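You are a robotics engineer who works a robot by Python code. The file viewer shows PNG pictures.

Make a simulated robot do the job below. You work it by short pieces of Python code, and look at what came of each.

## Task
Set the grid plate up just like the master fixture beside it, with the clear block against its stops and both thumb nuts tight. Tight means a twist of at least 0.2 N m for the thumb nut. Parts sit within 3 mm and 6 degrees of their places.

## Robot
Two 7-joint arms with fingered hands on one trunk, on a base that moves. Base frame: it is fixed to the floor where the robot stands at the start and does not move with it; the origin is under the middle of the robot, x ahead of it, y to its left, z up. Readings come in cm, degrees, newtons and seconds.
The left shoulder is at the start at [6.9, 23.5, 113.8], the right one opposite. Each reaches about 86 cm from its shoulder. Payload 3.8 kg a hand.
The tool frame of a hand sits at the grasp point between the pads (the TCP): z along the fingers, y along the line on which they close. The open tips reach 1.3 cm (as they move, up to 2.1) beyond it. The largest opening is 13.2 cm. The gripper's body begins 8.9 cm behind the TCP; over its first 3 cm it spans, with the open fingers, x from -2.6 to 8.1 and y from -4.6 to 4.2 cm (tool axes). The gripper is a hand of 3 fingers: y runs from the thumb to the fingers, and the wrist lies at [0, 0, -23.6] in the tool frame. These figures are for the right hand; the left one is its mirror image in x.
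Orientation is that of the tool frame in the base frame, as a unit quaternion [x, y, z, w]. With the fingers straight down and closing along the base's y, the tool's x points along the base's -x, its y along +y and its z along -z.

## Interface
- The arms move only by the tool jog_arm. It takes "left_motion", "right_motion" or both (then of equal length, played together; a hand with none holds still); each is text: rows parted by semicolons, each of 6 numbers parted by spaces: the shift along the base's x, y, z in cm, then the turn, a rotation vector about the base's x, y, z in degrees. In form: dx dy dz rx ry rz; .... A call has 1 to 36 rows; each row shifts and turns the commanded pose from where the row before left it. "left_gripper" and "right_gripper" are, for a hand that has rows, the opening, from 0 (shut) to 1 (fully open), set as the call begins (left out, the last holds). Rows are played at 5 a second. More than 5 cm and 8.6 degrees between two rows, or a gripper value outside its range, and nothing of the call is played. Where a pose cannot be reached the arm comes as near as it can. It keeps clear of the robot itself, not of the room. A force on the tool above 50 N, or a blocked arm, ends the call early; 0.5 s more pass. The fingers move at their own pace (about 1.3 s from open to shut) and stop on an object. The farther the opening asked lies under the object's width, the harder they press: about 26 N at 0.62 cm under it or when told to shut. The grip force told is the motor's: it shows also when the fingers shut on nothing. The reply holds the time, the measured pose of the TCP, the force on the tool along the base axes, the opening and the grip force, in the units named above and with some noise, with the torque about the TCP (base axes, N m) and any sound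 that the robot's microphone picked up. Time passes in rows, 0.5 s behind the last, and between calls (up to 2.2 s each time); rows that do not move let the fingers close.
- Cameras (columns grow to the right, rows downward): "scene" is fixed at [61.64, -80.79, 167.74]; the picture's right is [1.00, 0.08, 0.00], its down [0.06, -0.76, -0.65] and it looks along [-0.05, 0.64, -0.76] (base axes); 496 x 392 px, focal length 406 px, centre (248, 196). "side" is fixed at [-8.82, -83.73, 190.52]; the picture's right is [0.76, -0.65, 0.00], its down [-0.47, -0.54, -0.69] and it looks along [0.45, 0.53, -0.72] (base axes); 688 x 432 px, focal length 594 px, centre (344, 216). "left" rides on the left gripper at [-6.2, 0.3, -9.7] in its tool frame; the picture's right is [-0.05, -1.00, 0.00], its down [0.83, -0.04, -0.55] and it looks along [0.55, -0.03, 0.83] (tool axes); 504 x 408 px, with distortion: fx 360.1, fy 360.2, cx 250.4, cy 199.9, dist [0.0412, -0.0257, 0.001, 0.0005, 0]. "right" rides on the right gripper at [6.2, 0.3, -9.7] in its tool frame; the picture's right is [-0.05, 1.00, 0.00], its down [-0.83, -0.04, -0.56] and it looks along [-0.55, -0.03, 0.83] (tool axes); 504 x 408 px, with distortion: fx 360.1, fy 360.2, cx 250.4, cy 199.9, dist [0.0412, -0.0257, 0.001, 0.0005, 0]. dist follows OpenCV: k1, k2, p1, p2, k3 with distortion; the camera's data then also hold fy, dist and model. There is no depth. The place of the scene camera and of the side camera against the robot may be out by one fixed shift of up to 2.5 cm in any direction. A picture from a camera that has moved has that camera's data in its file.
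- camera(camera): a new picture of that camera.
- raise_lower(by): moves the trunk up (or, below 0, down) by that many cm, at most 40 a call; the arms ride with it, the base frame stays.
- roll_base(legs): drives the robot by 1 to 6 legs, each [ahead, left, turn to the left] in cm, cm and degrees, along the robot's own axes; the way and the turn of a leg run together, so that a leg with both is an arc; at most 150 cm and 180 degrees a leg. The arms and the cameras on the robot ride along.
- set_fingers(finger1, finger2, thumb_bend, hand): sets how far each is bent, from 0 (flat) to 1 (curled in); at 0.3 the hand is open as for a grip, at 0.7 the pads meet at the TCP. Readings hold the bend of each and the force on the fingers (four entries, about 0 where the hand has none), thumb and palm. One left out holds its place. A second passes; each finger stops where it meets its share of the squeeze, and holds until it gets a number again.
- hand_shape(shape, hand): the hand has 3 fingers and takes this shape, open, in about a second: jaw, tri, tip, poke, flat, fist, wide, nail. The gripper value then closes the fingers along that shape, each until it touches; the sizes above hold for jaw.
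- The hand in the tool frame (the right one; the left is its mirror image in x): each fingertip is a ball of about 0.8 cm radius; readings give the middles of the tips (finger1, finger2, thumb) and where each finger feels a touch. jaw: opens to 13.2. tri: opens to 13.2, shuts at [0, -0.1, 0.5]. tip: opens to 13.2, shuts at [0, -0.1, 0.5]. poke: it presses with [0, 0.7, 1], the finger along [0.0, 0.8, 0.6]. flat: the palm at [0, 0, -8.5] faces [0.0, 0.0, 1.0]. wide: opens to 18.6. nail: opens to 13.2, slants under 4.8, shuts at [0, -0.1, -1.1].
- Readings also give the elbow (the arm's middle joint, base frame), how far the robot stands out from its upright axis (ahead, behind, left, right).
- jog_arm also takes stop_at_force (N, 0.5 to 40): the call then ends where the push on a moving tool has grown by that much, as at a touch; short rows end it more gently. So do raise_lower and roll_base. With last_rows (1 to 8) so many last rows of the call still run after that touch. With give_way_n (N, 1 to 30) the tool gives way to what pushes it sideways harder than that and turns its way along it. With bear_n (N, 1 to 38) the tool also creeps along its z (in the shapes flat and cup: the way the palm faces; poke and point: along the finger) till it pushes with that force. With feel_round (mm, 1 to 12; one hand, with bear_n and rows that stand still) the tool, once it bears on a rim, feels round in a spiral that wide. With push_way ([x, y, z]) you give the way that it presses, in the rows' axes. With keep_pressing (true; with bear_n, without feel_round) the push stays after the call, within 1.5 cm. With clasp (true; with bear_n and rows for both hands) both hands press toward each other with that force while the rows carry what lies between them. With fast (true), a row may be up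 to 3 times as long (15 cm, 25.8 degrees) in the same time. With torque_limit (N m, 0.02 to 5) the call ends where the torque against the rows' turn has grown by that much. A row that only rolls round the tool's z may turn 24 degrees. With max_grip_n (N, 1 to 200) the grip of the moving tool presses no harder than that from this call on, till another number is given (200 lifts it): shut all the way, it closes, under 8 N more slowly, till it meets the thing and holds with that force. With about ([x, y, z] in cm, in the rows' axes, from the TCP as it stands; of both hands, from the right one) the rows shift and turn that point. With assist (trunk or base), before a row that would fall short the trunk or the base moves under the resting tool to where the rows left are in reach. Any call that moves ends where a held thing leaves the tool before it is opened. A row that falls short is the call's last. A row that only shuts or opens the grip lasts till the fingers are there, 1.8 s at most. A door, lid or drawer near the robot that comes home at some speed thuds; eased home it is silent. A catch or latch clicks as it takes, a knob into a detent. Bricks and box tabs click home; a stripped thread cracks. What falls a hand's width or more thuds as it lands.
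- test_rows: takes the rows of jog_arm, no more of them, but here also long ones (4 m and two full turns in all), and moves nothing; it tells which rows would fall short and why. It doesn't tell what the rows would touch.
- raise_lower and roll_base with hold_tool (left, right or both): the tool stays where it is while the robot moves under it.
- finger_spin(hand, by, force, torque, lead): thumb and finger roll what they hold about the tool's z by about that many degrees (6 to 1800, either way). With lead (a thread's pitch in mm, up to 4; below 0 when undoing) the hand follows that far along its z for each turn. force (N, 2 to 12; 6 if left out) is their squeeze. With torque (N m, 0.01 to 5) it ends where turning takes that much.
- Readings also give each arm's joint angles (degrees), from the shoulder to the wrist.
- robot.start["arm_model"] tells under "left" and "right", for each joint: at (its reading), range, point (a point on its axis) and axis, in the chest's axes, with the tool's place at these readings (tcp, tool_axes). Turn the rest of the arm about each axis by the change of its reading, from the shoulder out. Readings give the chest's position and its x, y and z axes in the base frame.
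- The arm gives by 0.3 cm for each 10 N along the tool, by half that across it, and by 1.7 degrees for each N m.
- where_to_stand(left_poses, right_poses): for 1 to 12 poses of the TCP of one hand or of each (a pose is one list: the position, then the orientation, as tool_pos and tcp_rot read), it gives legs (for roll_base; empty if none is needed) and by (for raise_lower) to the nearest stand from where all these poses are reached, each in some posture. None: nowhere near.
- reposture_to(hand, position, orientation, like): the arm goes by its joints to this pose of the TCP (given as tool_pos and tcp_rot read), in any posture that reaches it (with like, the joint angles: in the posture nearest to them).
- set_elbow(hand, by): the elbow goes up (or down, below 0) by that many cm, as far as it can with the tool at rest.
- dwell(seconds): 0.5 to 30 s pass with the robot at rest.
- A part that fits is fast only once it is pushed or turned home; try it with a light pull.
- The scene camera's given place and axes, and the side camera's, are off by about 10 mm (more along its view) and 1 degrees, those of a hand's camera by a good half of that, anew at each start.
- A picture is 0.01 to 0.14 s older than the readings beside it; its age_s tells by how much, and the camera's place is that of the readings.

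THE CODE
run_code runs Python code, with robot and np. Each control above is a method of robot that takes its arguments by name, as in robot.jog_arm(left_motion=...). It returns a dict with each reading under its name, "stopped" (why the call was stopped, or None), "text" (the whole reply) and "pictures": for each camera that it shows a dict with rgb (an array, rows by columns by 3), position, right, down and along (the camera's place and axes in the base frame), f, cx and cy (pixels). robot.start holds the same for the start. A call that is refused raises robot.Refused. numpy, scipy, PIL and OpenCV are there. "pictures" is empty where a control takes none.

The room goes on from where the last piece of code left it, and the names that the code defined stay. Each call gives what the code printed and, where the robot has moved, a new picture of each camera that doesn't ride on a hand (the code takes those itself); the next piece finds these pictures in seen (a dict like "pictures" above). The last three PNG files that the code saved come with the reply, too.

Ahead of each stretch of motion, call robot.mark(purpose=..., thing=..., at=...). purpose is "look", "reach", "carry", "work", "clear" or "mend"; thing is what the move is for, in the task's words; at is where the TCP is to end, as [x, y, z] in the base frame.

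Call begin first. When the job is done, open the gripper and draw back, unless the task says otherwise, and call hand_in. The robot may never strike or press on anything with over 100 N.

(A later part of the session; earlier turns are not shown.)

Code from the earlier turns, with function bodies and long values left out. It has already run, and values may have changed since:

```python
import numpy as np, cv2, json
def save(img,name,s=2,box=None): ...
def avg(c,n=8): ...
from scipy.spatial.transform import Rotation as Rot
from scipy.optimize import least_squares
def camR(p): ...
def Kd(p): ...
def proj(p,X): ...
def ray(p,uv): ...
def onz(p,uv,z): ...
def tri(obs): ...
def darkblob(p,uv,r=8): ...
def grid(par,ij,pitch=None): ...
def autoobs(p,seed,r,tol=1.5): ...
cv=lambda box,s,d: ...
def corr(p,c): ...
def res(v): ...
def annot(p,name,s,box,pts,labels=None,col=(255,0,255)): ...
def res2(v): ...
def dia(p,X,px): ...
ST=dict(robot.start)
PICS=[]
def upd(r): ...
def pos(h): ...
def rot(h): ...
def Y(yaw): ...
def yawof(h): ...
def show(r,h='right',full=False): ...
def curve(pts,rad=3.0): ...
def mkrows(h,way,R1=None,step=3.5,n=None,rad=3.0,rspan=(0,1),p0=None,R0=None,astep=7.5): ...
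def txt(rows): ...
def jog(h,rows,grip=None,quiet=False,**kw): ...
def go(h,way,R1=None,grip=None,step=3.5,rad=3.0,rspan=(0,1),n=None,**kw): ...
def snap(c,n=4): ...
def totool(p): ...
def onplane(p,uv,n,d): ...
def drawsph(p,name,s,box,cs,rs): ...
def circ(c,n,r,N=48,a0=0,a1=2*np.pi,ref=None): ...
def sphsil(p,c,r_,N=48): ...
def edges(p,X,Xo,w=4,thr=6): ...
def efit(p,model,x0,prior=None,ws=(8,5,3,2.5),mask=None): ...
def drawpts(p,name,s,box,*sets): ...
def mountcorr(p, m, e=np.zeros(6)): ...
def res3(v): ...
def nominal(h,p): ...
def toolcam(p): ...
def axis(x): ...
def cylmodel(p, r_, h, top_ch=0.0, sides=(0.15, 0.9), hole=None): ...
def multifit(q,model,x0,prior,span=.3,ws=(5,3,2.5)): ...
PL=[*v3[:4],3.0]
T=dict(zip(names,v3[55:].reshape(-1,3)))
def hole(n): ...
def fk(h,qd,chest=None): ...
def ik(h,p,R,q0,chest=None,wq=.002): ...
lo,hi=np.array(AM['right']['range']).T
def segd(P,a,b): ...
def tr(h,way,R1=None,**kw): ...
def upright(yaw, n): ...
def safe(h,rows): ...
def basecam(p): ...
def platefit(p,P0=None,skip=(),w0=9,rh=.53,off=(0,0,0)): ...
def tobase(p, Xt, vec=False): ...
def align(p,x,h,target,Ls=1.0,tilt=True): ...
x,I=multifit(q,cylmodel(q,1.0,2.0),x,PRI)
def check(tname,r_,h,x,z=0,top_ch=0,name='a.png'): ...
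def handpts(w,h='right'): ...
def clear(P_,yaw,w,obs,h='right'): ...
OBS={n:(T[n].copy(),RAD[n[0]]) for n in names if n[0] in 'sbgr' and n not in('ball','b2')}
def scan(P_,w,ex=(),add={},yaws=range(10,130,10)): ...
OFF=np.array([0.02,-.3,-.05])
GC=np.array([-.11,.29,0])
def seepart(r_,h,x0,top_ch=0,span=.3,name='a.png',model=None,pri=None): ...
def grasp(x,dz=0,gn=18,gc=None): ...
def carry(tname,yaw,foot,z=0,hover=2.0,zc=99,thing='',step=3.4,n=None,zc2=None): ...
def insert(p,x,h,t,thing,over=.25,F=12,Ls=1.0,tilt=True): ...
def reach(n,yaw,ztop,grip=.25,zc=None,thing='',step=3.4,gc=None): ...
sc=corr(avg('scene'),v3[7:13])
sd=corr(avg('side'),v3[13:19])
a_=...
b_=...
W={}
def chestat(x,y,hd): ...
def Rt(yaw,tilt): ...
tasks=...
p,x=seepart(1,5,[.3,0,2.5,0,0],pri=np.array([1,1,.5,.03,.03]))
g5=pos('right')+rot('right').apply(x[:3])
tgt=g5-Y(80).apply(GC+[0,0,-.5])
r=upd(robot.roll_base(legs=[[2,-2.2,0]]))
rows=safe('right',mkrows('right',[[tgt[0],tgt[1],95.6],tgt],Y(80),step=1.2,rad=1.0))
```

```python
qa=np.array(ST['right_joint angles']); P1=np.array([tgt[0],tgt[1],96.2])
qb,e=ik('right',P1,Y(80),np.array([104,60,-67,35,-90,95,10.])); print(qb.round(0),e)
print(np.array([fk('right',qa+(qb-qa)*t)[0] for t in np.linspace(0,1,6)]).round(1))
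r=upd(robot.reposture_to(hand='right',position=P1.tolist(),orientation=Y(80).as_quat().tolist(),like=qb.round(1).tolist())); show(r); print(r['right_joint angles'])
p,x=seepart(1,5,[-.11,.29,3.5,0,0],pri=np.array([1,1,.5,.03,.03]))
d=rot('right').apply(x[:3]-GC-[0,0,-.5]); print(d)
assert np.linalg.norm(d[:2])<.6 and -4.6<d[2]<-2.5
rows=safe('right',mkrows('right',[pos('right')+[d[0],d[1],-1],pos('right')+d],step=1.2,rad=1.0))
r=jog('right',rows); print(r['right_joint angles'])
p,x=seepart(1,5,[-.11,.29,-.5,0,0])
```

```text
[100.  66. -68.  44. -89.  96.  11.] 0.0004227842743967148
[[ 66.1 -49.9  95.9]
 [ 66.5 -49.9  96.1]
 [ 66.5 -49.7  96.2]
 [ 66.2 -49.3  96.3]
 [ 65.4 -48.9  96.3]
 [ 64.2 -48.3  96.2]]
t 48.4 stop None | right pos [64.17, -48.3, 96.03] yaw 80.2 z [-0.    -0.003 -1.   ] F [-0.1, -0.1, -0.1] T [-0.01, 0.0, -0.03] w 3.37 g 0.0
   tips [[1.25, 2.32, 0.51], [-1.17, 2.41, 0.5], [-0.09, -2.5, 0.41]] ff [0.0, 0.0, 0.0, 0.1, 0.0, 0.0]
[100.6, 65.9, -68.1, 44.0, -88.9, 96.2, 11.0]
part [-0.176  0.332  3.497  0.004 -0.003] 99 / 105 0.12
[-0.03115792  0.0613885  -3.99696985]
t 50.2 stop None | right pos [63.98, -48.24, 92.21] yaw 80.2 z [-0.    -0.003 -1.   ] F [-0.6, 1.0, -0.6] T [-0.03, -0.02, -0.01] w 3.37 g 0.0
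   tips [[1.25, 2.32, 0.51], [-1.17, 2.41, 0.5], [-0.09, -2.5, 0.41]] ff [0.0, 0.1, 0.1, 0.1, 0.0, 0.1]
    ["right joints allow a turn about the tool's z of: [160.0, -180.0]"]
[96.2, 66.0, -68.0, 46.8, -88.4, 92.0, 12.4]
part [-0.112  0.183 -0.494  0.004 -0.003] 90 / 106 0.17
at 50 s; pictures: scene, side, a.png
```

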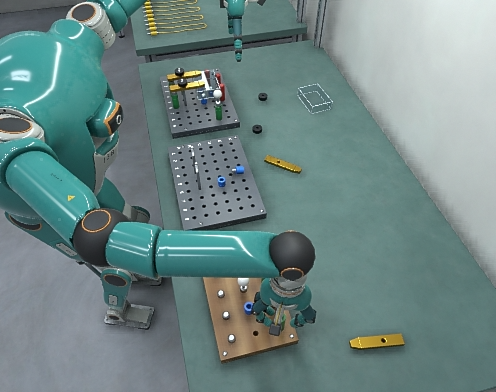

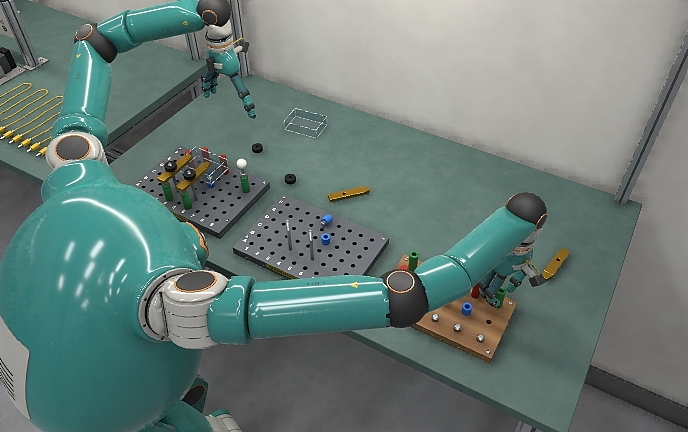

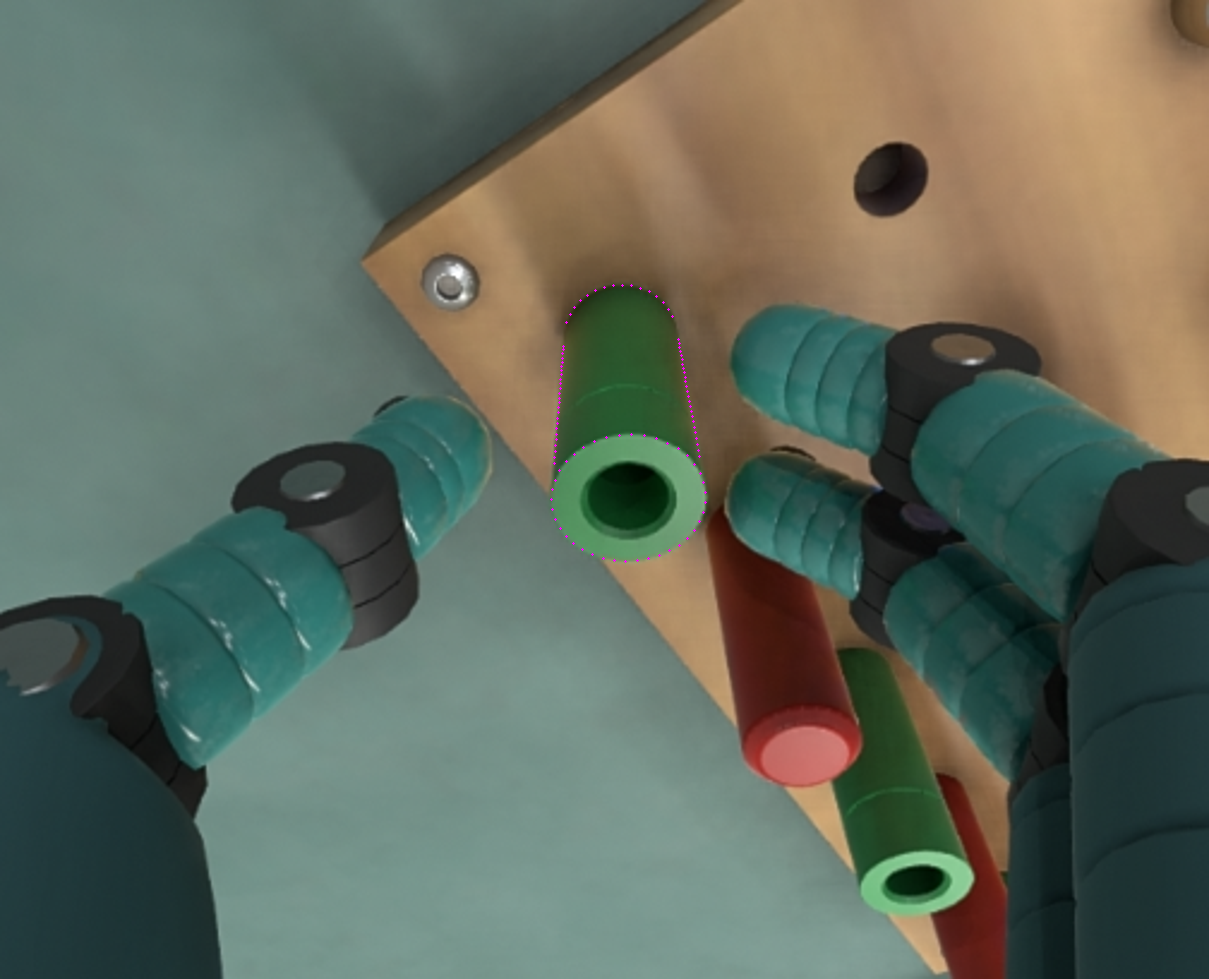

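```python
r=grasp(x)
assert r['right_grip_force']>5 and r['right_gripper_width']>.7
r=carry('E9',80,[-.11,.27,4.5],thing='green post',zc=101.5,zc2=101); print(r['right_joint angles'])
p,x,t,n_=check('E9',1,5,[-.11,.29,-.5,0,0])
```

```text
t 51.5 stop None | right pos [64.15, -48.16, 92.22] yaw 80.2 z [-0.    -0.003 -1.   ] F [1.3, -0.8, -0.6] T [0.04, 0.02, -0.04] w 1.13 g 18.5
   tips [[1.15, 1.32, 0.46], [-1.22, 1.34, 0.61], [-0.01, -1.55, 0.37]] ff [1.7, 1.7, 0.1, 0.0, 3.1, 0.1]
    ['left_mean force: [-0.24, -0.17, 0.18]', 'right_mean force: [-0.15, 0.04, 0.18]', 'right_touch: [[0.64, 0.8, 0.5], [-0.71, 0.75, 0.56], [-0.09, -0.91, 0.38]]', "right joints allow a turn about the tool's z of: [160.0, -180.0]"]
t 55.3 stop None | right pos [53.73, -18.1, 94.44] yaw 80.0 z [ 0.002  0.004 -1.   ] F [-0.1, 0.1, -0.5] T [-0.01, 0.01, 0.02] w 1.26 g 18.1
   tips [[1.22, 1.18, 0.52], [-1.1, 1.12, 0.56], [0.04, -1.39, 0.28]] ff [8.8, 8.1, 0.0, 0.0, 14.0, 0.0]
    ['right_touch: [[0.82, 0.8, 0.29], [-0.72, 0.76, 0.48], [-0.08, -0.76, 0.28]]', "right joints allow a turn about the tool's z of: [100.0, -240.0]"]
[100.4, 58.4, -65.4, 97.1, -86.5, 94.9, 71.2]
part [ 0.008  0.081 -0.623  0.015  0.034] 88 / 92 0.14 | plate [-0.097 -0.32   0.019 -0.005 -0.001 -0.001  0.539] 7 0.11
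foot-target [ 0.137 -0.093  2.006] axis [-0.037  0.002  0.001]
at 55 s; pictures: scene, side, a.png
```

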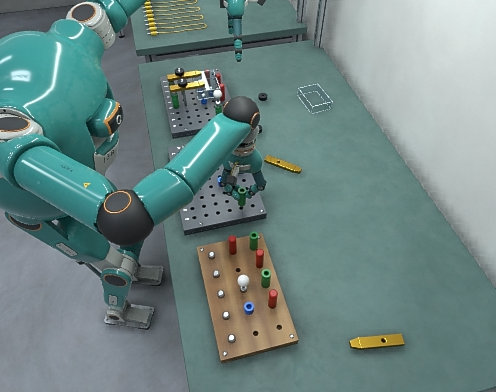

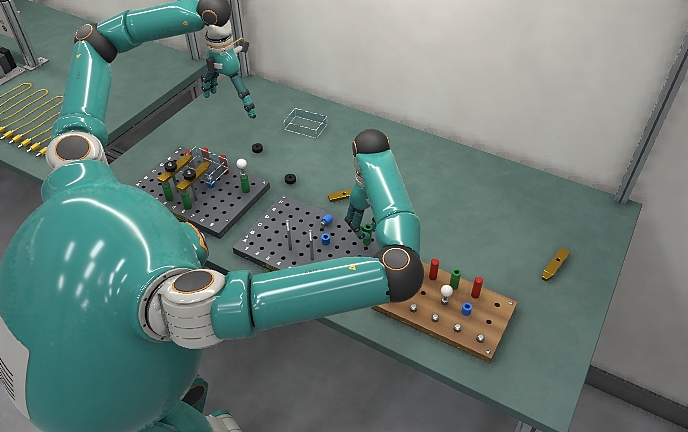

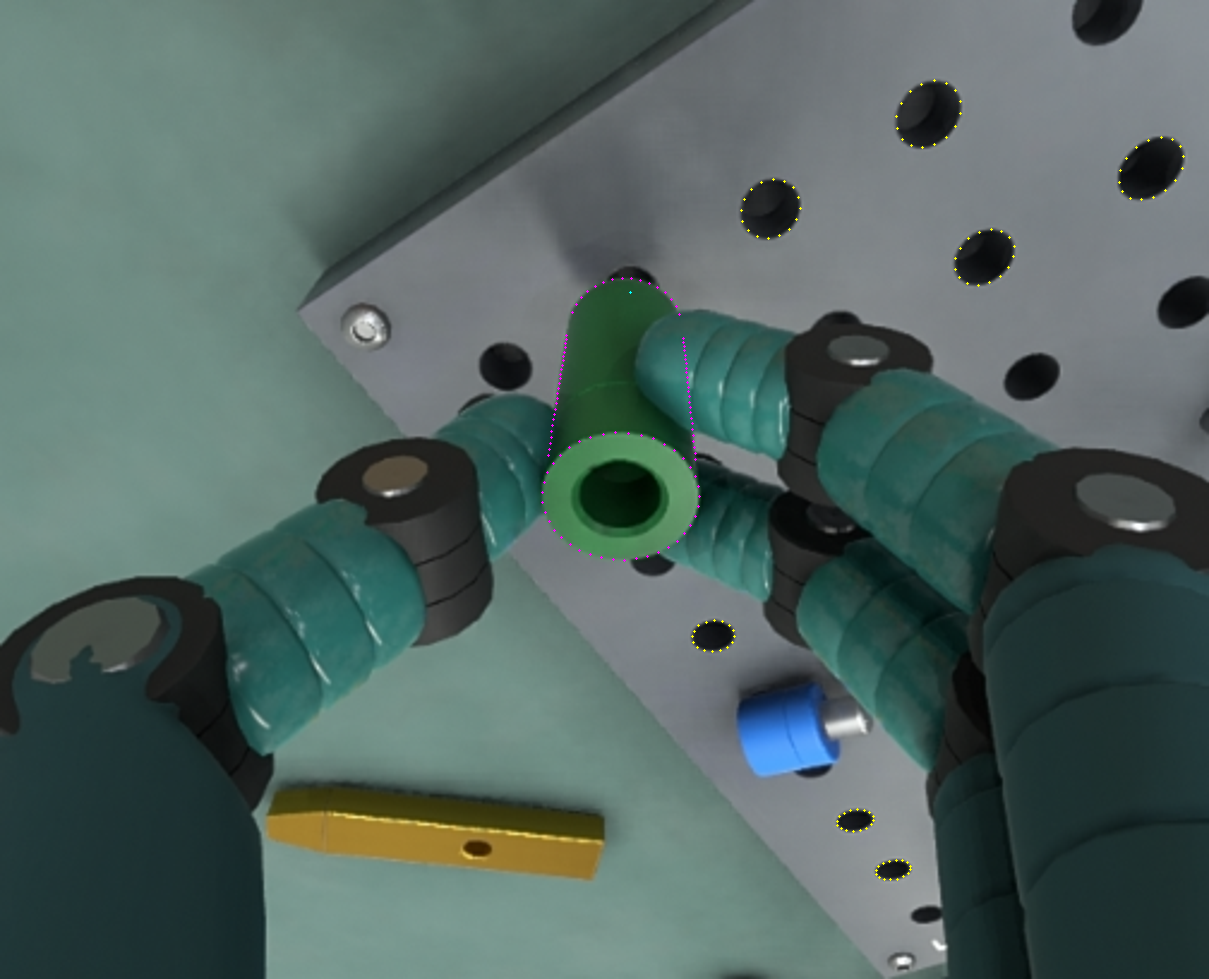

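```python
def bias(): return rot('right').apply([-.05,0,0])*[1,1,0]
r=insert(p,x,5,t+bias(),'green post',Ls=1.2)
p,x,t,n_=check('E9',1,5,x)
```

```text
corr [-0.284  0.131 -1.999] [ 0.16 -2.04  0.  ]
t 57.6 stop None | right pos [53.39, -17.94, 92.3] yaw 80.0 z [ 0.038  0.008 -0.999] F [0.7, 0.7, 1.1] T [0.05, -0.02, 0.01] w 1.26 g 18.2
   tips [[1.22, 1.18, 0.52], [-1.1, 1.12, 0.56], [0.04, -1.39, 0.28]] ff [8.5, 8.6, 0.1, 0.0, 14.6, 0.0]
    ['right_touch: [[0.75, 0.81, 0.39], [-0.73, 0.87, 0.49], [-0.03, -0.83, 0.39]]', "right joints allow a turn about the tool's z of: [100.0, -240.0]"]
part [ 0.017  0.088 -0.621 -0.002  0.029] 81 / 90 0.12 | plate [-0.109 -0.253  0.032 -0.003  0.002 -0.002  0.539] 7 0.13
foot-target [-0.007  0.016 -0.052] axis [0.01  0.022 0.   ]
at 58 s; pictures: scene, side, a.png
```

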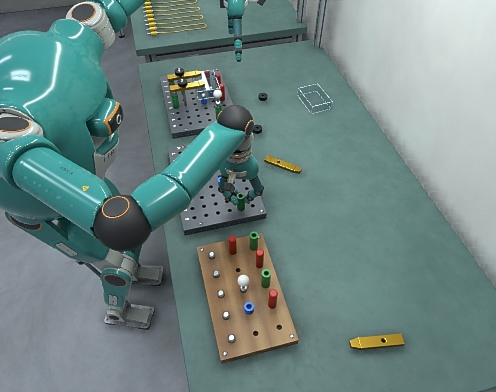

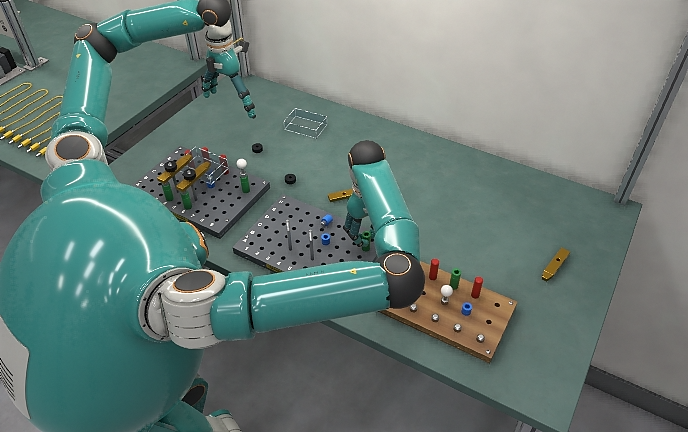

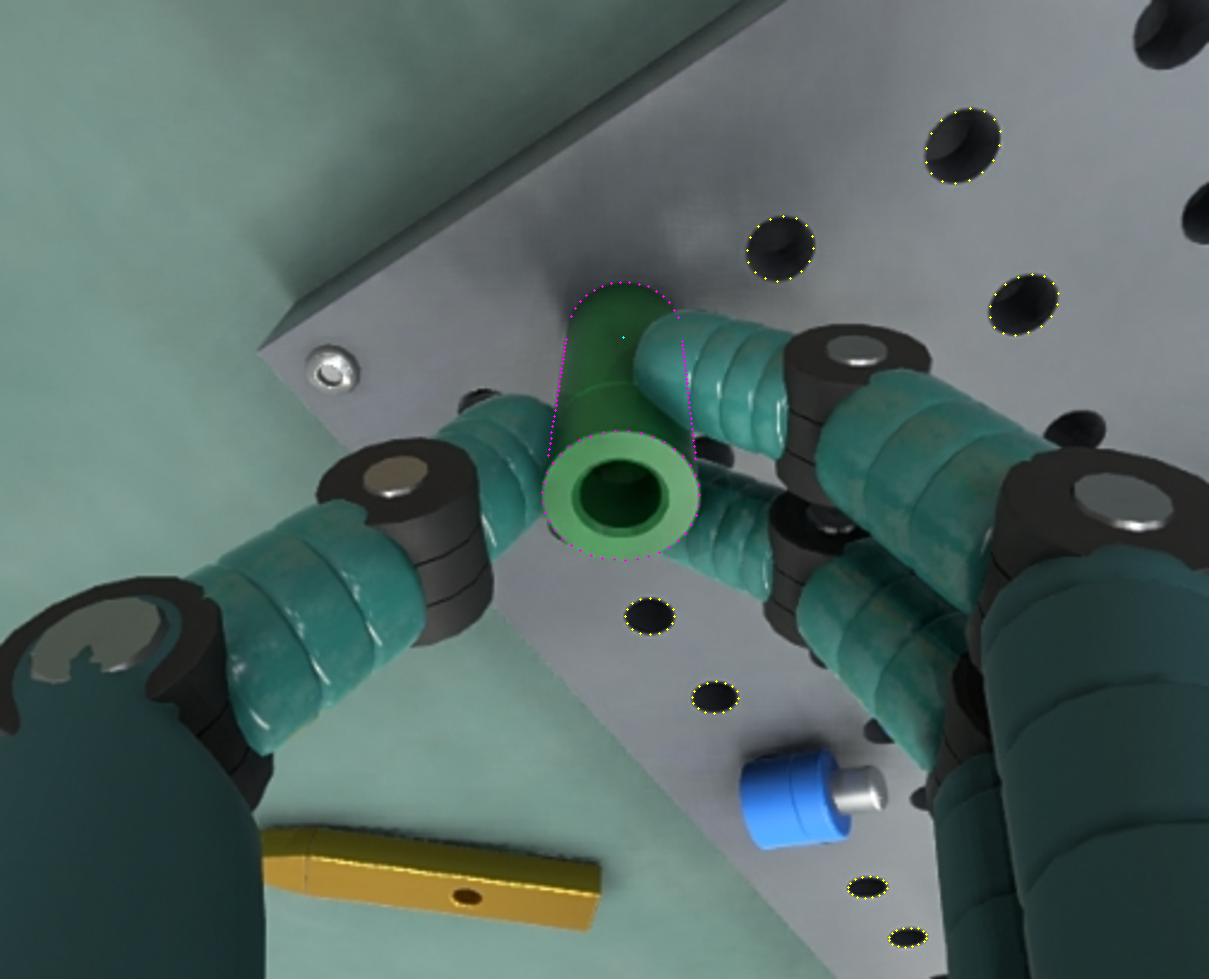

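```python
def release(thing,grip=.25,h='right'):
    robot.mark(purpose='clear',thing=thing,at=pos(h).round(2).tolist())
    return jog(h,np.zeros((1,6)),grip=grip)
def cylsil(p,c,n,r_,h,ends=(1,1),N=14):
    # cylinder from c along n for h: the outline as seen from the camera
    n=np.array(n,float)/np.linalg.norm(n); w=p['position']-c; s=w@n; w=w-n*s; D=np.linalg.norm(w); w/=D; e=np.cross(n,w); a=np.arccos(min(r_/D,1)); out=[]
    for k,(cc,vis) in enumerate([(c,s<0),(c+n*h,s>h)]):
        if ends[k]: out.append(circ(cc,n,r_,2*N,ref=w) if vis else circ(cc,n,r_,N,-a*.85,a*.85,ref=w))
    for sg in (1,-1):
        d=np.cos(a)*w+sg*np.sin(a)*e; t=np.linspace(.12*h,.88*h,max(6,int(h*5)))[:,None]; out.append((c+n*t+d*r_,c+n*t+d*(r_+.02)))
    return [(X,Xo+ (n*.02*(-1 if i==0 and ends[0] else 1) if i<sum(ends) else 0)) for i,(X,Xo) in enumerate(out)]
f_,n_,J=platefit(p)
def lying(x):
    n=np.array([np.cos(x[2]),np.sin(x[2]),0]); c=f_([[x[0],x[1],PL[2]+x[3]]])[0]
    return cylsil(p,c-n,n,1.0,2.0)+cylsil(p,c+n,n,.5,1.0,ends=(0,0))
best=None
for dx in (-.3,0,.3):
  for dy in (-.3,0,.3):
    xb,I=efit(p,lying,[51.8+dx,-5.5+dy,np.radians(188),.96],prior=np.array([1,1,.3,.02]),ws=(5,3,2.5))
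    if best is None or I['inl']>best[1]['inl']: best=(xb,I)
xb,I=best; print(xb,np.degrees(xb[2]),I['inl'],I['n'],I['med'],hole('F5'))
nb=np.array([np.cos(xb[2]),np.sin(xb[2]),0]); cb=np.array([xb[0],xb[1],PL[2]+xb[3]])
drawpts(p,'a.png',9,(290,290,390,370),I['u'],proj(p,f_([cb+nb*2.0,cb+nb*2.2])))
r=release('green post',.3)
p2,x=seepart(1,5,x,name='b.png')
```

```text
Traceback (most recent call last):
  File "code38", line 20, in <module>
    xb,I=efit(p,lying,[51.8+dx,-5.5+dy,np.radians(188),.96],prior=np.array([1,1,.3,.02]),ws=(5,3,2.5))
         ~~~~^^^^^^^^^^^^^^^^^^^^^^^^^^^^^^^^^^^^^^^^^^^^^^^^^^^^^^^^^^^^^^^^^^^^^^^^^^^^^^^^^^^^^^^^^
  File "code9", line 34, in efit
    s=least_squares(f,x,loss='cauchy',f_scale=max(1,w/2.5),x_scale='jac'); x=s.x
  File "code9", line 32, in f
    u=proj(p,np.vstack([a[0] for a in model(x)])); r=((u-e)*nn).sum(1)[ok]/.4
                                                       ~^~
ValueError: operands could not be broadcast together with shapes (60,2) (74,2)
at 58 s; pictures: none, as the robot has not moved
```

```python
def cylsil(p,c,n,r_,h,ends=(1,1),N=14):
    # ends: 0 none, 1 the arc that faces the camera, 2 the whole circle
    n=np.array(n,float)/np.linalg.norm(n); w=p['position']-c; s=w@n; w=w-n*s; D=np.linalg.norm(w); w/=D; e=np.cross(n,w); a=np.arccos(min(r_/D,1)); out=[]
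    for k,cc in enumerate([c,c+n*h]):
        if ends[k]: out.append(circ(cc,n,r_,2*N,ref=w) if ends[k]==2 else circ(cc,n,r_,N,-a*.85,a*.85,ref=w))
    for sg in (1,-1):
        d=np.cos(a)*w+sg*np.sin(a)*e; t=np.linspace(.12*h,.88*h,max(6,int(h*5)))[:,None]; out.append((c+n*t+d*r_,c+n*t+d*(r_+.02)))
    return out
best=None
for dx in (-.3,0,.3):
  for dy in (-.3,0,.3):
    xb,I=efit(p,lying,[51.8+dx,-5.5+dy,np.radians(188),.96],prior=np.array([1,1,.3,.02]),ws=(5,3,2.5))
    if best is None or I['inl']>best[1]['inl']: best=(xb,I)
xb,I=best; print(xb,np.degrees(xb[2]),I['inl'],I['n'],I['med'],hole('F5'))
nb=np.array([np.cos(xb[2]),np.sin(xb[2]),0]); cb=np.array([xb[0],xb[1],PL[2]+xb[3]])
drawpts(p,'a.png',9,(290,290,390,370),I['u'],proj(p,f_([cb+nb*2.0,cb+nb*2.2])))
r=release('green post',.3)
p2,x=seepart(1,5,x,name='b.png')
```

```text
[51.77694952 -5.05211114  3.25732494  0.78199859] 186.6309717804741 37 56 0.54 [52.06569563 -5.26556132 87.92835157]
t 58.7 stop None | right pos [53.36, -18.01, 92.34] yaw 80.0 z [ 0.038  0.008 -0.999] F [0.6, 0.3, -0.1] T [-0.01, -0.03, 0.0] w 4.11 g 0.0
   tips [[1.16, 2.7, 0.54], [-1.13, 2.68, 0.48], [0.0, -2.94, 0.41]] ff [0.0, 0.0, 0.1, 0.0, 0.1, 0.0]
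    ['left_mean force: [0.08, 0.24, 0.17]', 'right_mean force: [0.2, 0.33, 0.98]', "right joints allow a turn about the tool's z of: [100.0, -240.0]"]
part [-0.14   0.004 -0.707  0.018  0.033] 105 / 106 0.08
at 59 s; pictures: scene, side, a.png, b.png
```

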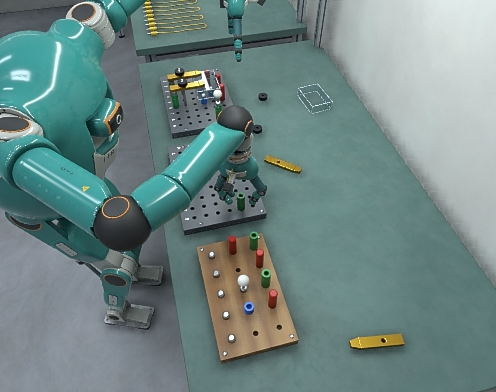

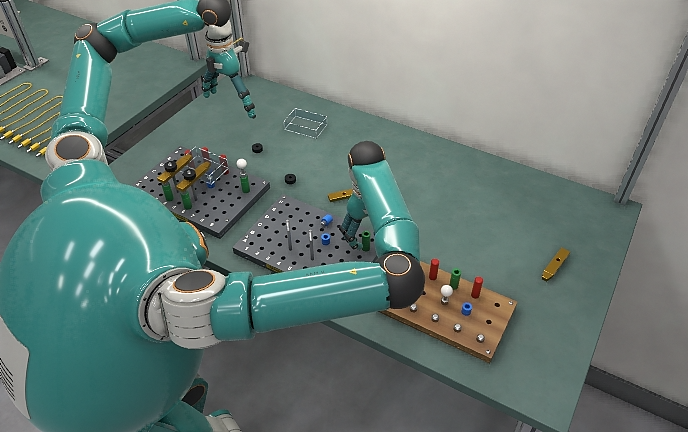

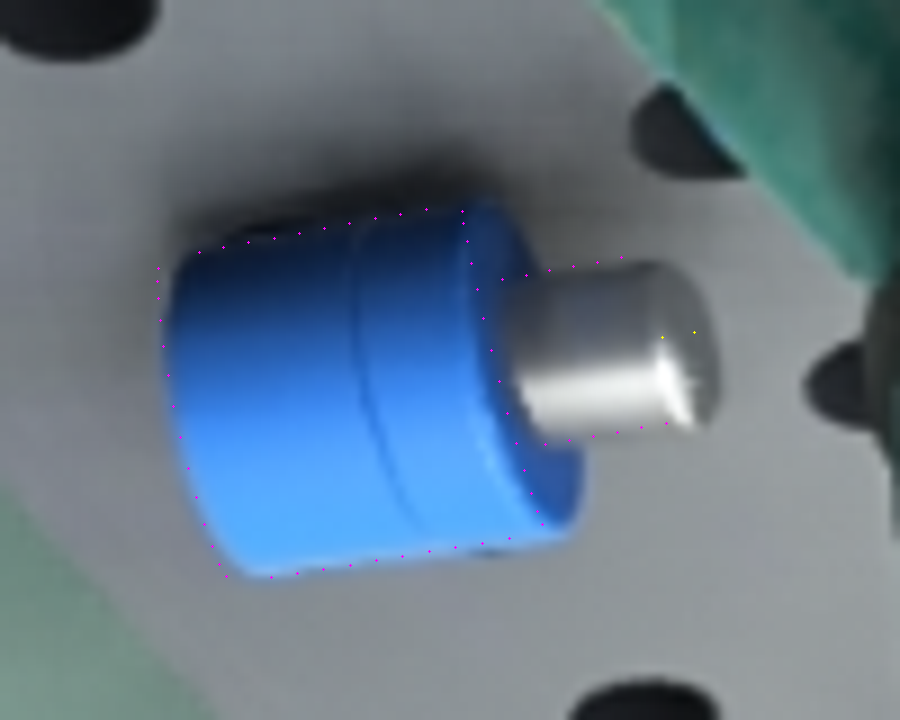

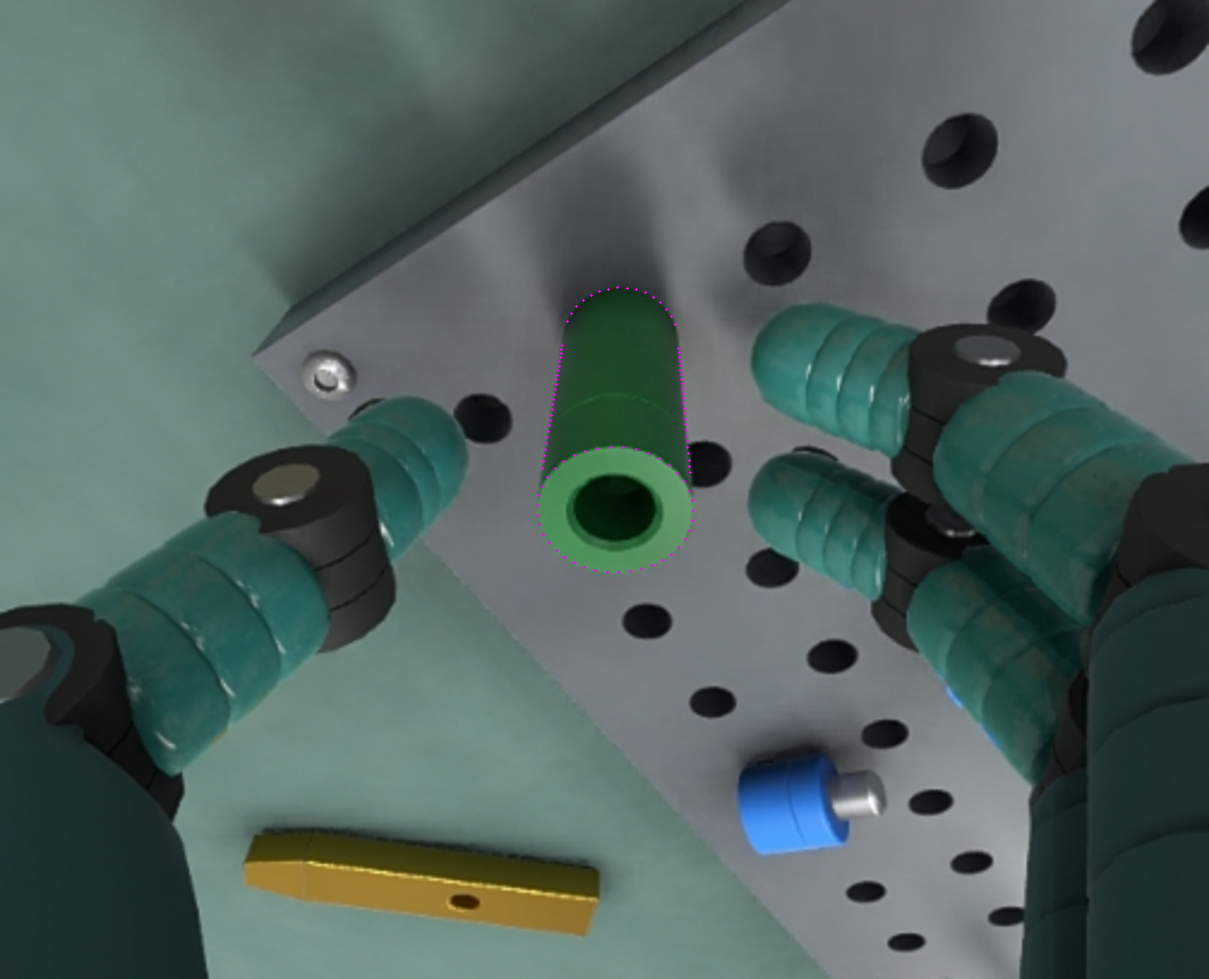

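```python
OBS['E9']=(hole('E9')+[0,0,5],1.); OBS.pop('E5',None)
R1=Y(187); cb=np.array([51.75,-5.35,PL[2]+.96]); tgt=cb+OFF-R1.apply([-.1,.05,0]); tgt[2]=92.3
robot.mark(purpose='mend',thing='blue post',at=[tgt[0],tgt[1],89.6])
p0=pos('right')
rows=safe('right',mkrows('right',[[p0[0],p0[1],97.5],[tgt[0],tgt[1],97],tgt],R1,step=2.5,rad=2.5,rspan=(.18,.95),astep=8.4))
r=jog('right',rows); print(r['right_joint angles'])
p=snap('right'); f_,n_,J=platefit(p); print(J['x'].round(3),J['nh'],J['med'])
best=None
for dx in (-.3,0,.3):
  for dy in (-.3,0,.3):
    xb,I=efit(p,lying,[51.75+dx,-5.35+dy,np.radians(187),.96],prior=np.array([1,1,.3,.02]),ws=(5,3,2.5))
    if best is None or I['inl']>best[1]['inl']: best=(xb,I)
xb,I=best; print(xb,np.degrees(xb[2]),I['inl'],I['n'],I['med'])
drawpts(p,'a.png',2.4,(0,0,504,408),I['u'],J['u'])
```

```text
t 62.8 stop None | right pos [51.91, -5.5, 92.18] yaw -173.2 z [ 0.002 -0.002 -1.   ] F [-0.4, 0.2, 1.0] T [0.02, 0.0, 0.0] w 4.15 g 0.0
   tips [[1.2, 2.78, 0.51], [-1.13, 2.68, 0.48], [0.0, -2.94, 0.41]] ff [0.1, 0.0, 0.1, 0.0, 0.1, 0.0]
    ["right joints allow a turn about the tool's z of: [190.0, -140.0]"]
[103.2, 40.0, -67.4, 91.8, -90.9, 94.8, -23.0]
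[-0.192 -0.336  0.025  0.001 -0.003 -0.003  0.534] 25 0.09
[51.60177302 -5.33893224  3.42009461  0.83324211] 195.956986831713 40 44 0.25
at 63 s; pictures: scene, side, a.png
```

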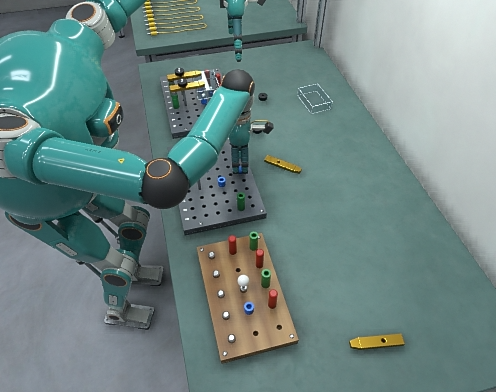

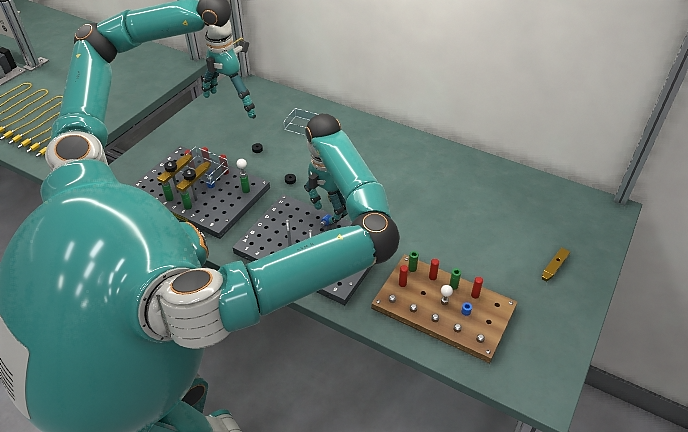

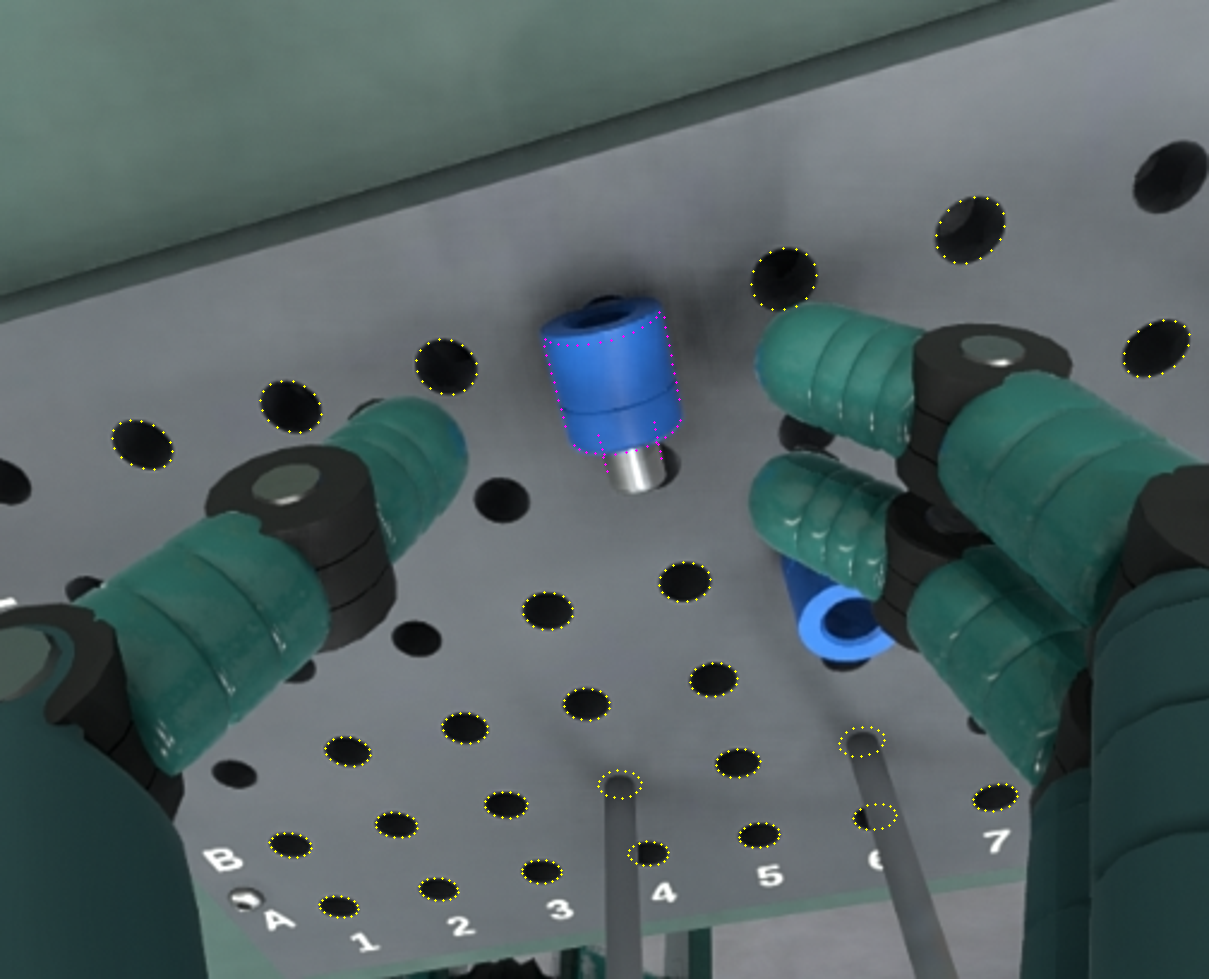

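```python
pA=p; fA=f_; pB=p2; fB,_,_=platefit(pB)
def lyingm(p,f_,ends):
    def m(x):
        n=np.array([np.cos(x[3])*np.cos(x[4]),np.sin(x[3])*np.cos(x[4]),np.sin(x[4])]); c=f_([x[:3]])[0]
        return cylsil(p,c-n,n,1.0,2.0,ends=ends)+cylsil(p,c+n*1.35,n,.5,.6,ends=(0,0))
    return m
def efit2(views,x0,prior,ws=(4,3,2.5)):
    x=np.array(x0,float); x00=x.copy()
    for w in ws:
        D=[]
        for p,m in views:
            E=[edges(p,X,Xo,w) for X,Xo in m(x)]; D.append([np.concatenate([a[k] for a in E]) for k in range(3)])
        def f(x): return np.concatenate([((proj(p,np.vstack([a[0] for a in m(x)]))-e)*nn).sum(1)[ok]/.4 for (p,m),(e,nn,ok) in zip(views,D)]+[(x-x00)/prior])
        s=least_squares(f,x,loss='cauchy',f_scale=max(1,w/2.5),x_scale='jac'); x=s.x
    r=s.fun[:-len(x)]*.4
    return x,dict(n=len(r),inl=int((abs(r)<.8).sum()),med=round(float(np.median(abs(r))),2),u=[proj(p,np.vstack([a[0] for a in m(x)])) for p,m in views])
V=[(pA,lyingm(pA,fA,(2,1))),(pB,lyingm(pB,fB,(1,2)))]
res_=[efit2(V,[51.6+dx,-5.34,PL[2]+.95,np.radians(194),pt],np.array([1,1,.3,.3,.3])) for dx in(-.15,0,.15) for pt in (0,.12,.25)]
xb,I=max(res_,key=lambda a:a[1]['inl']); print(xb[:3]-[0,0,PL[2]],np.degrees(xb[3:]),I['inl'],I['n'],I['med'])
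drawpts(pA,'a.png',8,(210,110,310,220),I['u'][0]); drawpts(pB,'b.png',9,(290,295,390,375),I['u'][1])
```

```text
[51.61686749 -5.34564029  0.95953702] [196.66000332   8.64452976] 122 144 0.29
at 63 s; pictures: a.png, b.png
```

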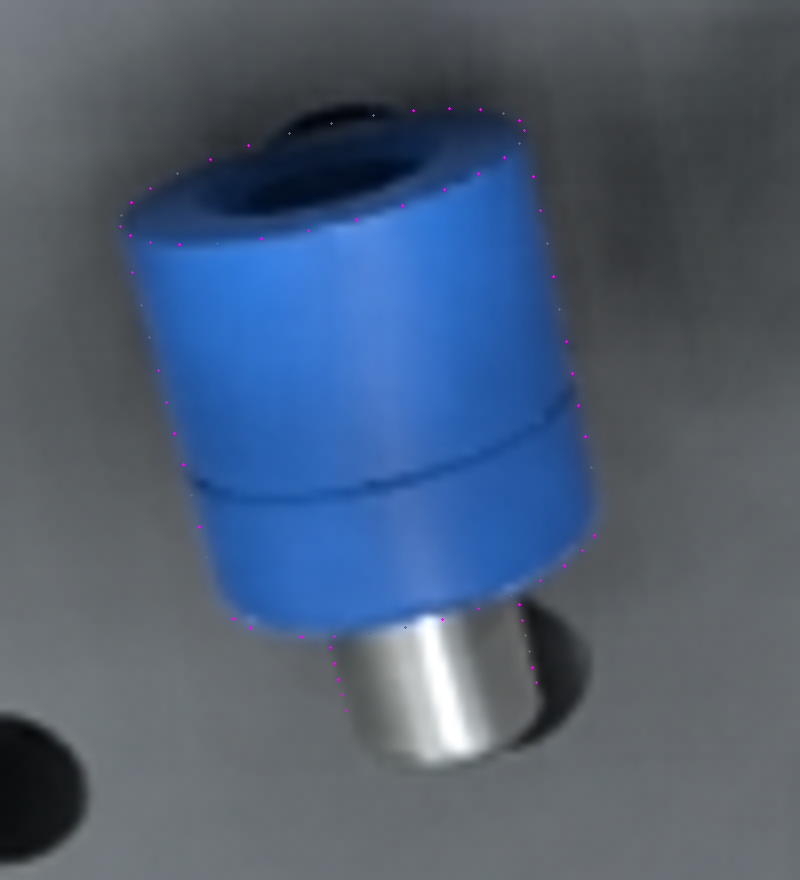

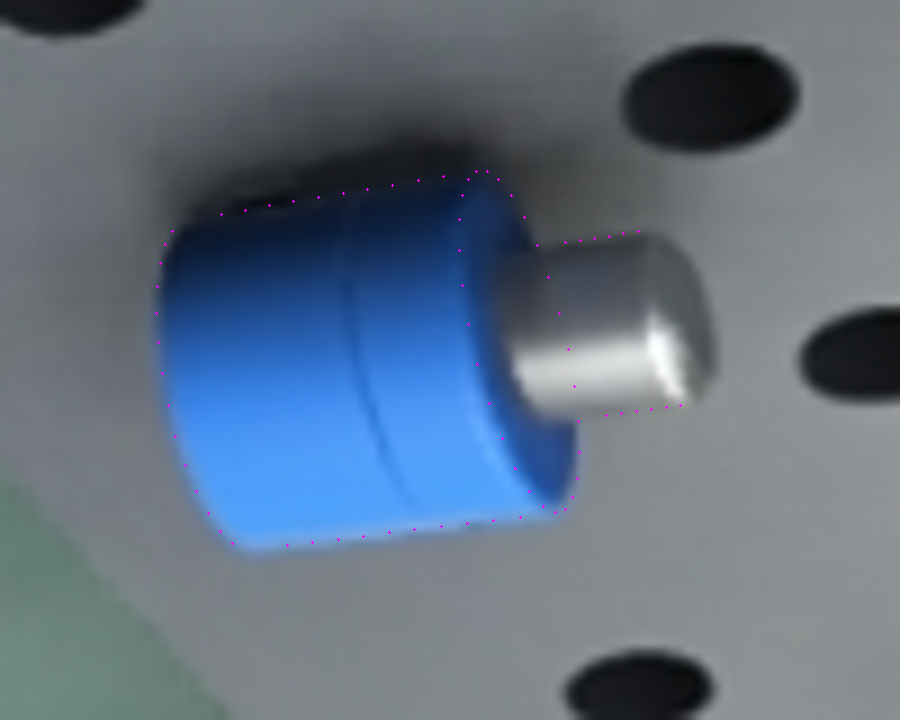

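```python
cb=xb[:3].copy(); nb=np.array([np.cos(xb[3])*np.cos(xb[4]),np.sin(xb[3])*np.cos(xb[4]),np.sin(xb[4])])
cbr=fA([cb])[0]+(pos('right')-tobase(pA,[0,0,0])); print(cbr,cb+OFF)
robot.mark(purpose='mend',thing='blue post',at=[cbr[0],cbr[1],88.5])
r=upd(robot.hand_shape(shape='nail',hand='right')); show(r)
R1=Rt(196.7,-8); print(R1.as_matrix().round(2))
tgt=cbr-R1.apply([-.1,0.05,2.6]); 
r=jog('right',safe('right',mkrows('right',[tgt],R1,n=7)),grip=.27); print(r['right_joint angles'])
p=snap('right'); save(p,'a.png',2.4)
sd=avg('side'); save(sd,'b.png',10,(290,160,370,240))
```

```text
[51.77633647 -5.55327862 88.94841667] [51.63686749 -5.64564029 88.83788859]
t 63.7 stop None | right pos [51.92, -5.5, 92.21] yaw -173.2 z [ 0.004  0.    -1.   ] F [0.7, 0.1, 0.3] T [-0.02, 0.01, 0.0] w 13.07 g 0.0
   tips [[1.22, 7.23, 0.62], [-1.15, 7.23, 0.53], [-0.04, -7.27, 0.47]] ff [0.0, 0.0, 0.0, 0.0, 0.0, 0.0]
[[ 0.95  0.29 -0.13]
 [ 0.28 -0.96 -0.04]
 [-0.14  0.   -0.99]]
t 65.6 stop None | right pos [52.26, -5.34, 91.36] yaw -163.6 z [-0.132 -0.035 -0.991] F [-0.8, 0.4, 0.6] T [0.01, 0.04, 0.03] w 4.5 g 0.0
   tips [[1.22, 2.57, -1.09], [-1.22, 2.54, -1.11], [-0.06, -2.92, -1.11]] ff [0.0, 0.1, 0.0, 0.0, 0.0, 0.0]
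    ["right joints allow a turn about the tool's z of: [210.0, -130.0]"]
[103.6, 35.7, -67.9, 81.1, -86.2, 99.0, -38.6]
at 66 s; pictures: scene, side, a.png, b.png
```

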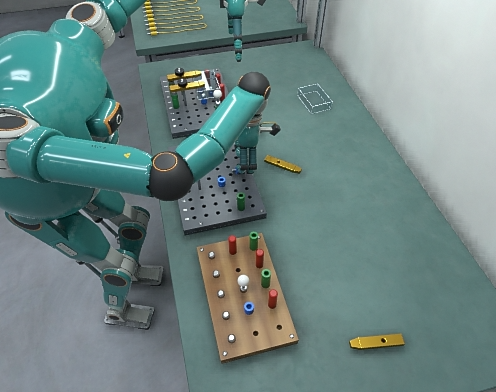

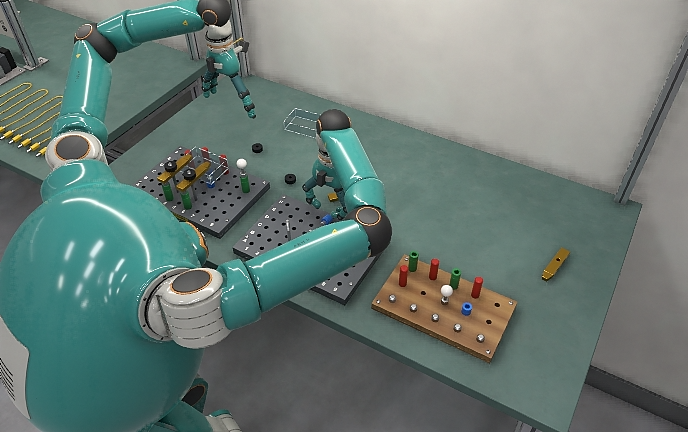

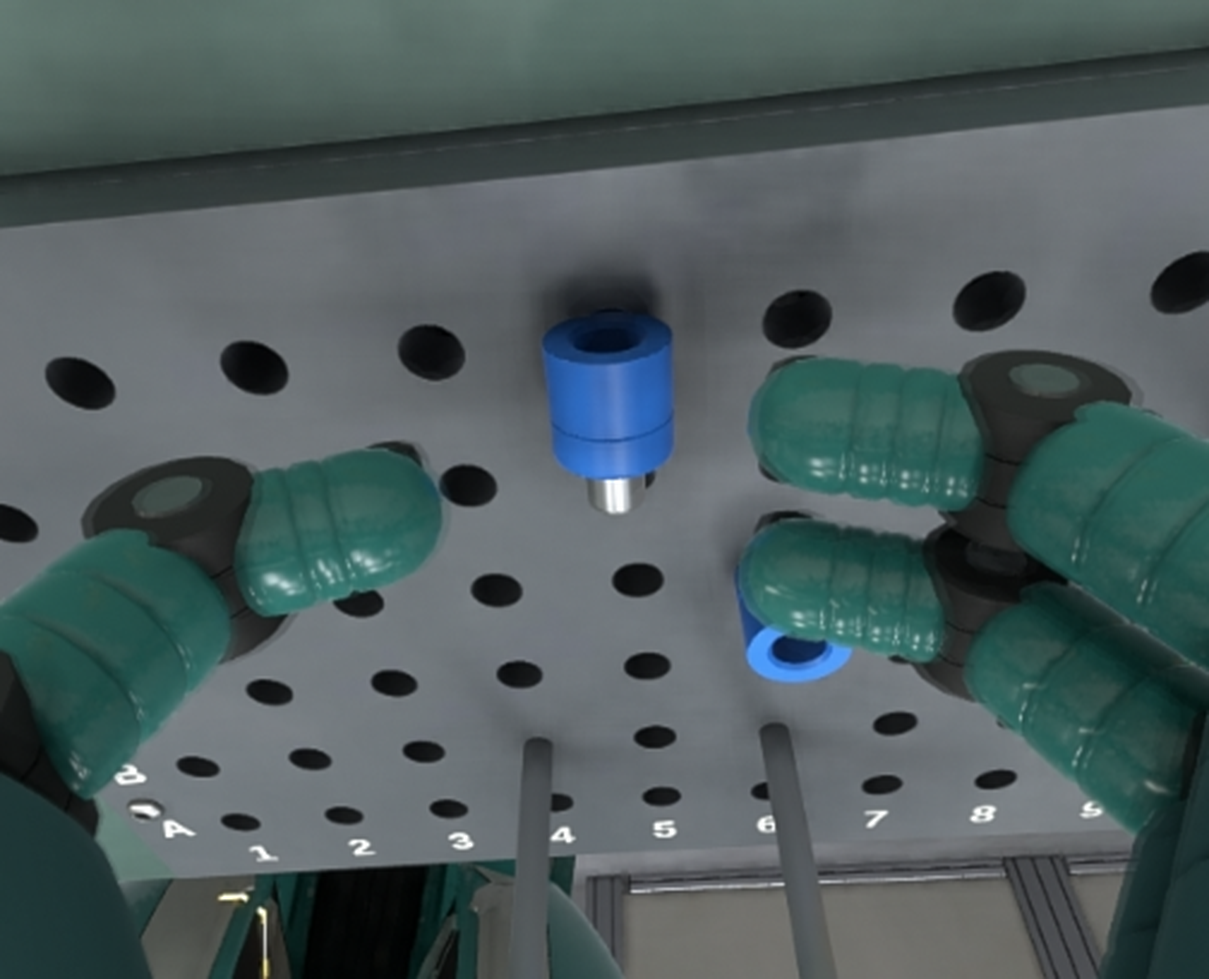

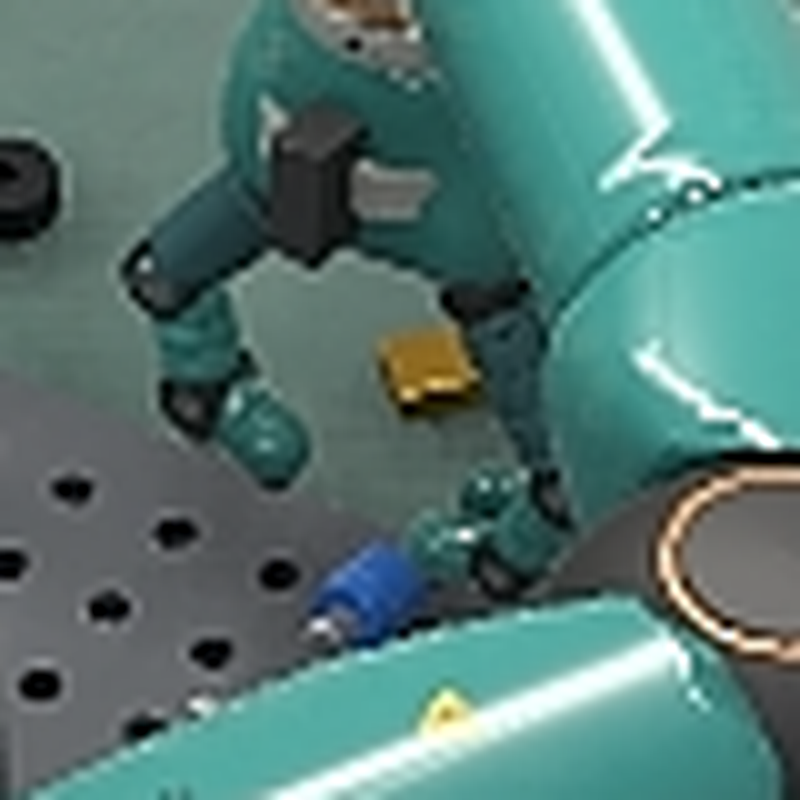

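```python
def snap(c,n=4):
    robot.camera(camera=c); p=avg(c,n)
    if c in('left','right'): p['tcp']=pos(c); p['R']=rot(c); p['tips']=np.array(ST[c+'_fingertips'])
    p['cam']=c; p['t']=ST['t']; PICS.append(p); return p
def totoolpt(p,X,vec=False):
    q=toolcam(p); M=camR(q).T@camR(p)
    return M@np.array(X) if vec else q['position']+M@(np.array(X)-p['position'])
p=snap('right'); f_,n_,J=platefit(p); ct=totoolpt(p,f_([cb])[0]); print('post in tool',ct,totoolpt(p,nb,True),J['x'].round(3))
d=rot('right').apply(ct-[-.11,.03,-1.0]); print(d)
p0=pos('right'); 
rows=np.vstack([mkrows('right',[p0+[d[0],d[1],-1.0],p0+d+[0,0,.7]],step=1.0,rad=1)]+[[[0,0,-.2,0,0,0]]]*6)
r=jog('right',safe('right',rows),stop_at_force=3)
p=snap('right'); f_,n_,J=platefit(p); ct=totoolpt(p,f_([cb])[0]); print('post in tool',ct,totoolpt(p,nb,True),J['x'].round(3))
drawpts(p,'a.png',2.4,(0,0,504,408),proj(p,np.vstack([a[0] for a in lyingm(p,f_,(2,1))(xb)])),J['u'])
```

```text
post in tool [-0.1370318  -0.02415028  2.51365131] [-0.99991849  0.00563859 -0.01145495] [-0.086 -0.439 -0.002  0.003 -0.004 -0.002  0.532]
[-0.50505876 -0.07906187 -3.47679067]
t 68.6 stop stopped in row 9 (right hand): the force on the tool changed by as much as was asked; the commanded pose now lies on the row's line, as far along as the tool got | right pos [51.75, -5.69, 88.11] yaw -163.6 z [-0.13  -0.039 -0.991] F [-0.7, -0.1, 2.2] T [0.02, -0.01, 0.01] w 3.44 g 0.0
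   tips [[1.22, 2.57, -1.09], [-1.22, 2.54, -1.11], [-0.07, -2.72, -1.13]] ff [1.3, 0.0, 0.0, 0.0, 0.0, 0.0]
    ['right_touch: [[1.65, 2.04, -0.29], -, -]', "right joints allow a turn about the tool's z of: [210.0, -130.0]", "stopped in row 9 (right hand): the force on the tool changed by as much as was asked; the commanded pose now lies on the row's line, as far along as the tool got"]
post in tool [-0.08953161  0.06758179 -0.82192623] [-0.99989808  0.00616346 -0.01287804] [ 0.033 -0.275 -0.01   0.002 -0.004 -0.001  0.526]
at 69 s; pictures: scene, side, a.png
```

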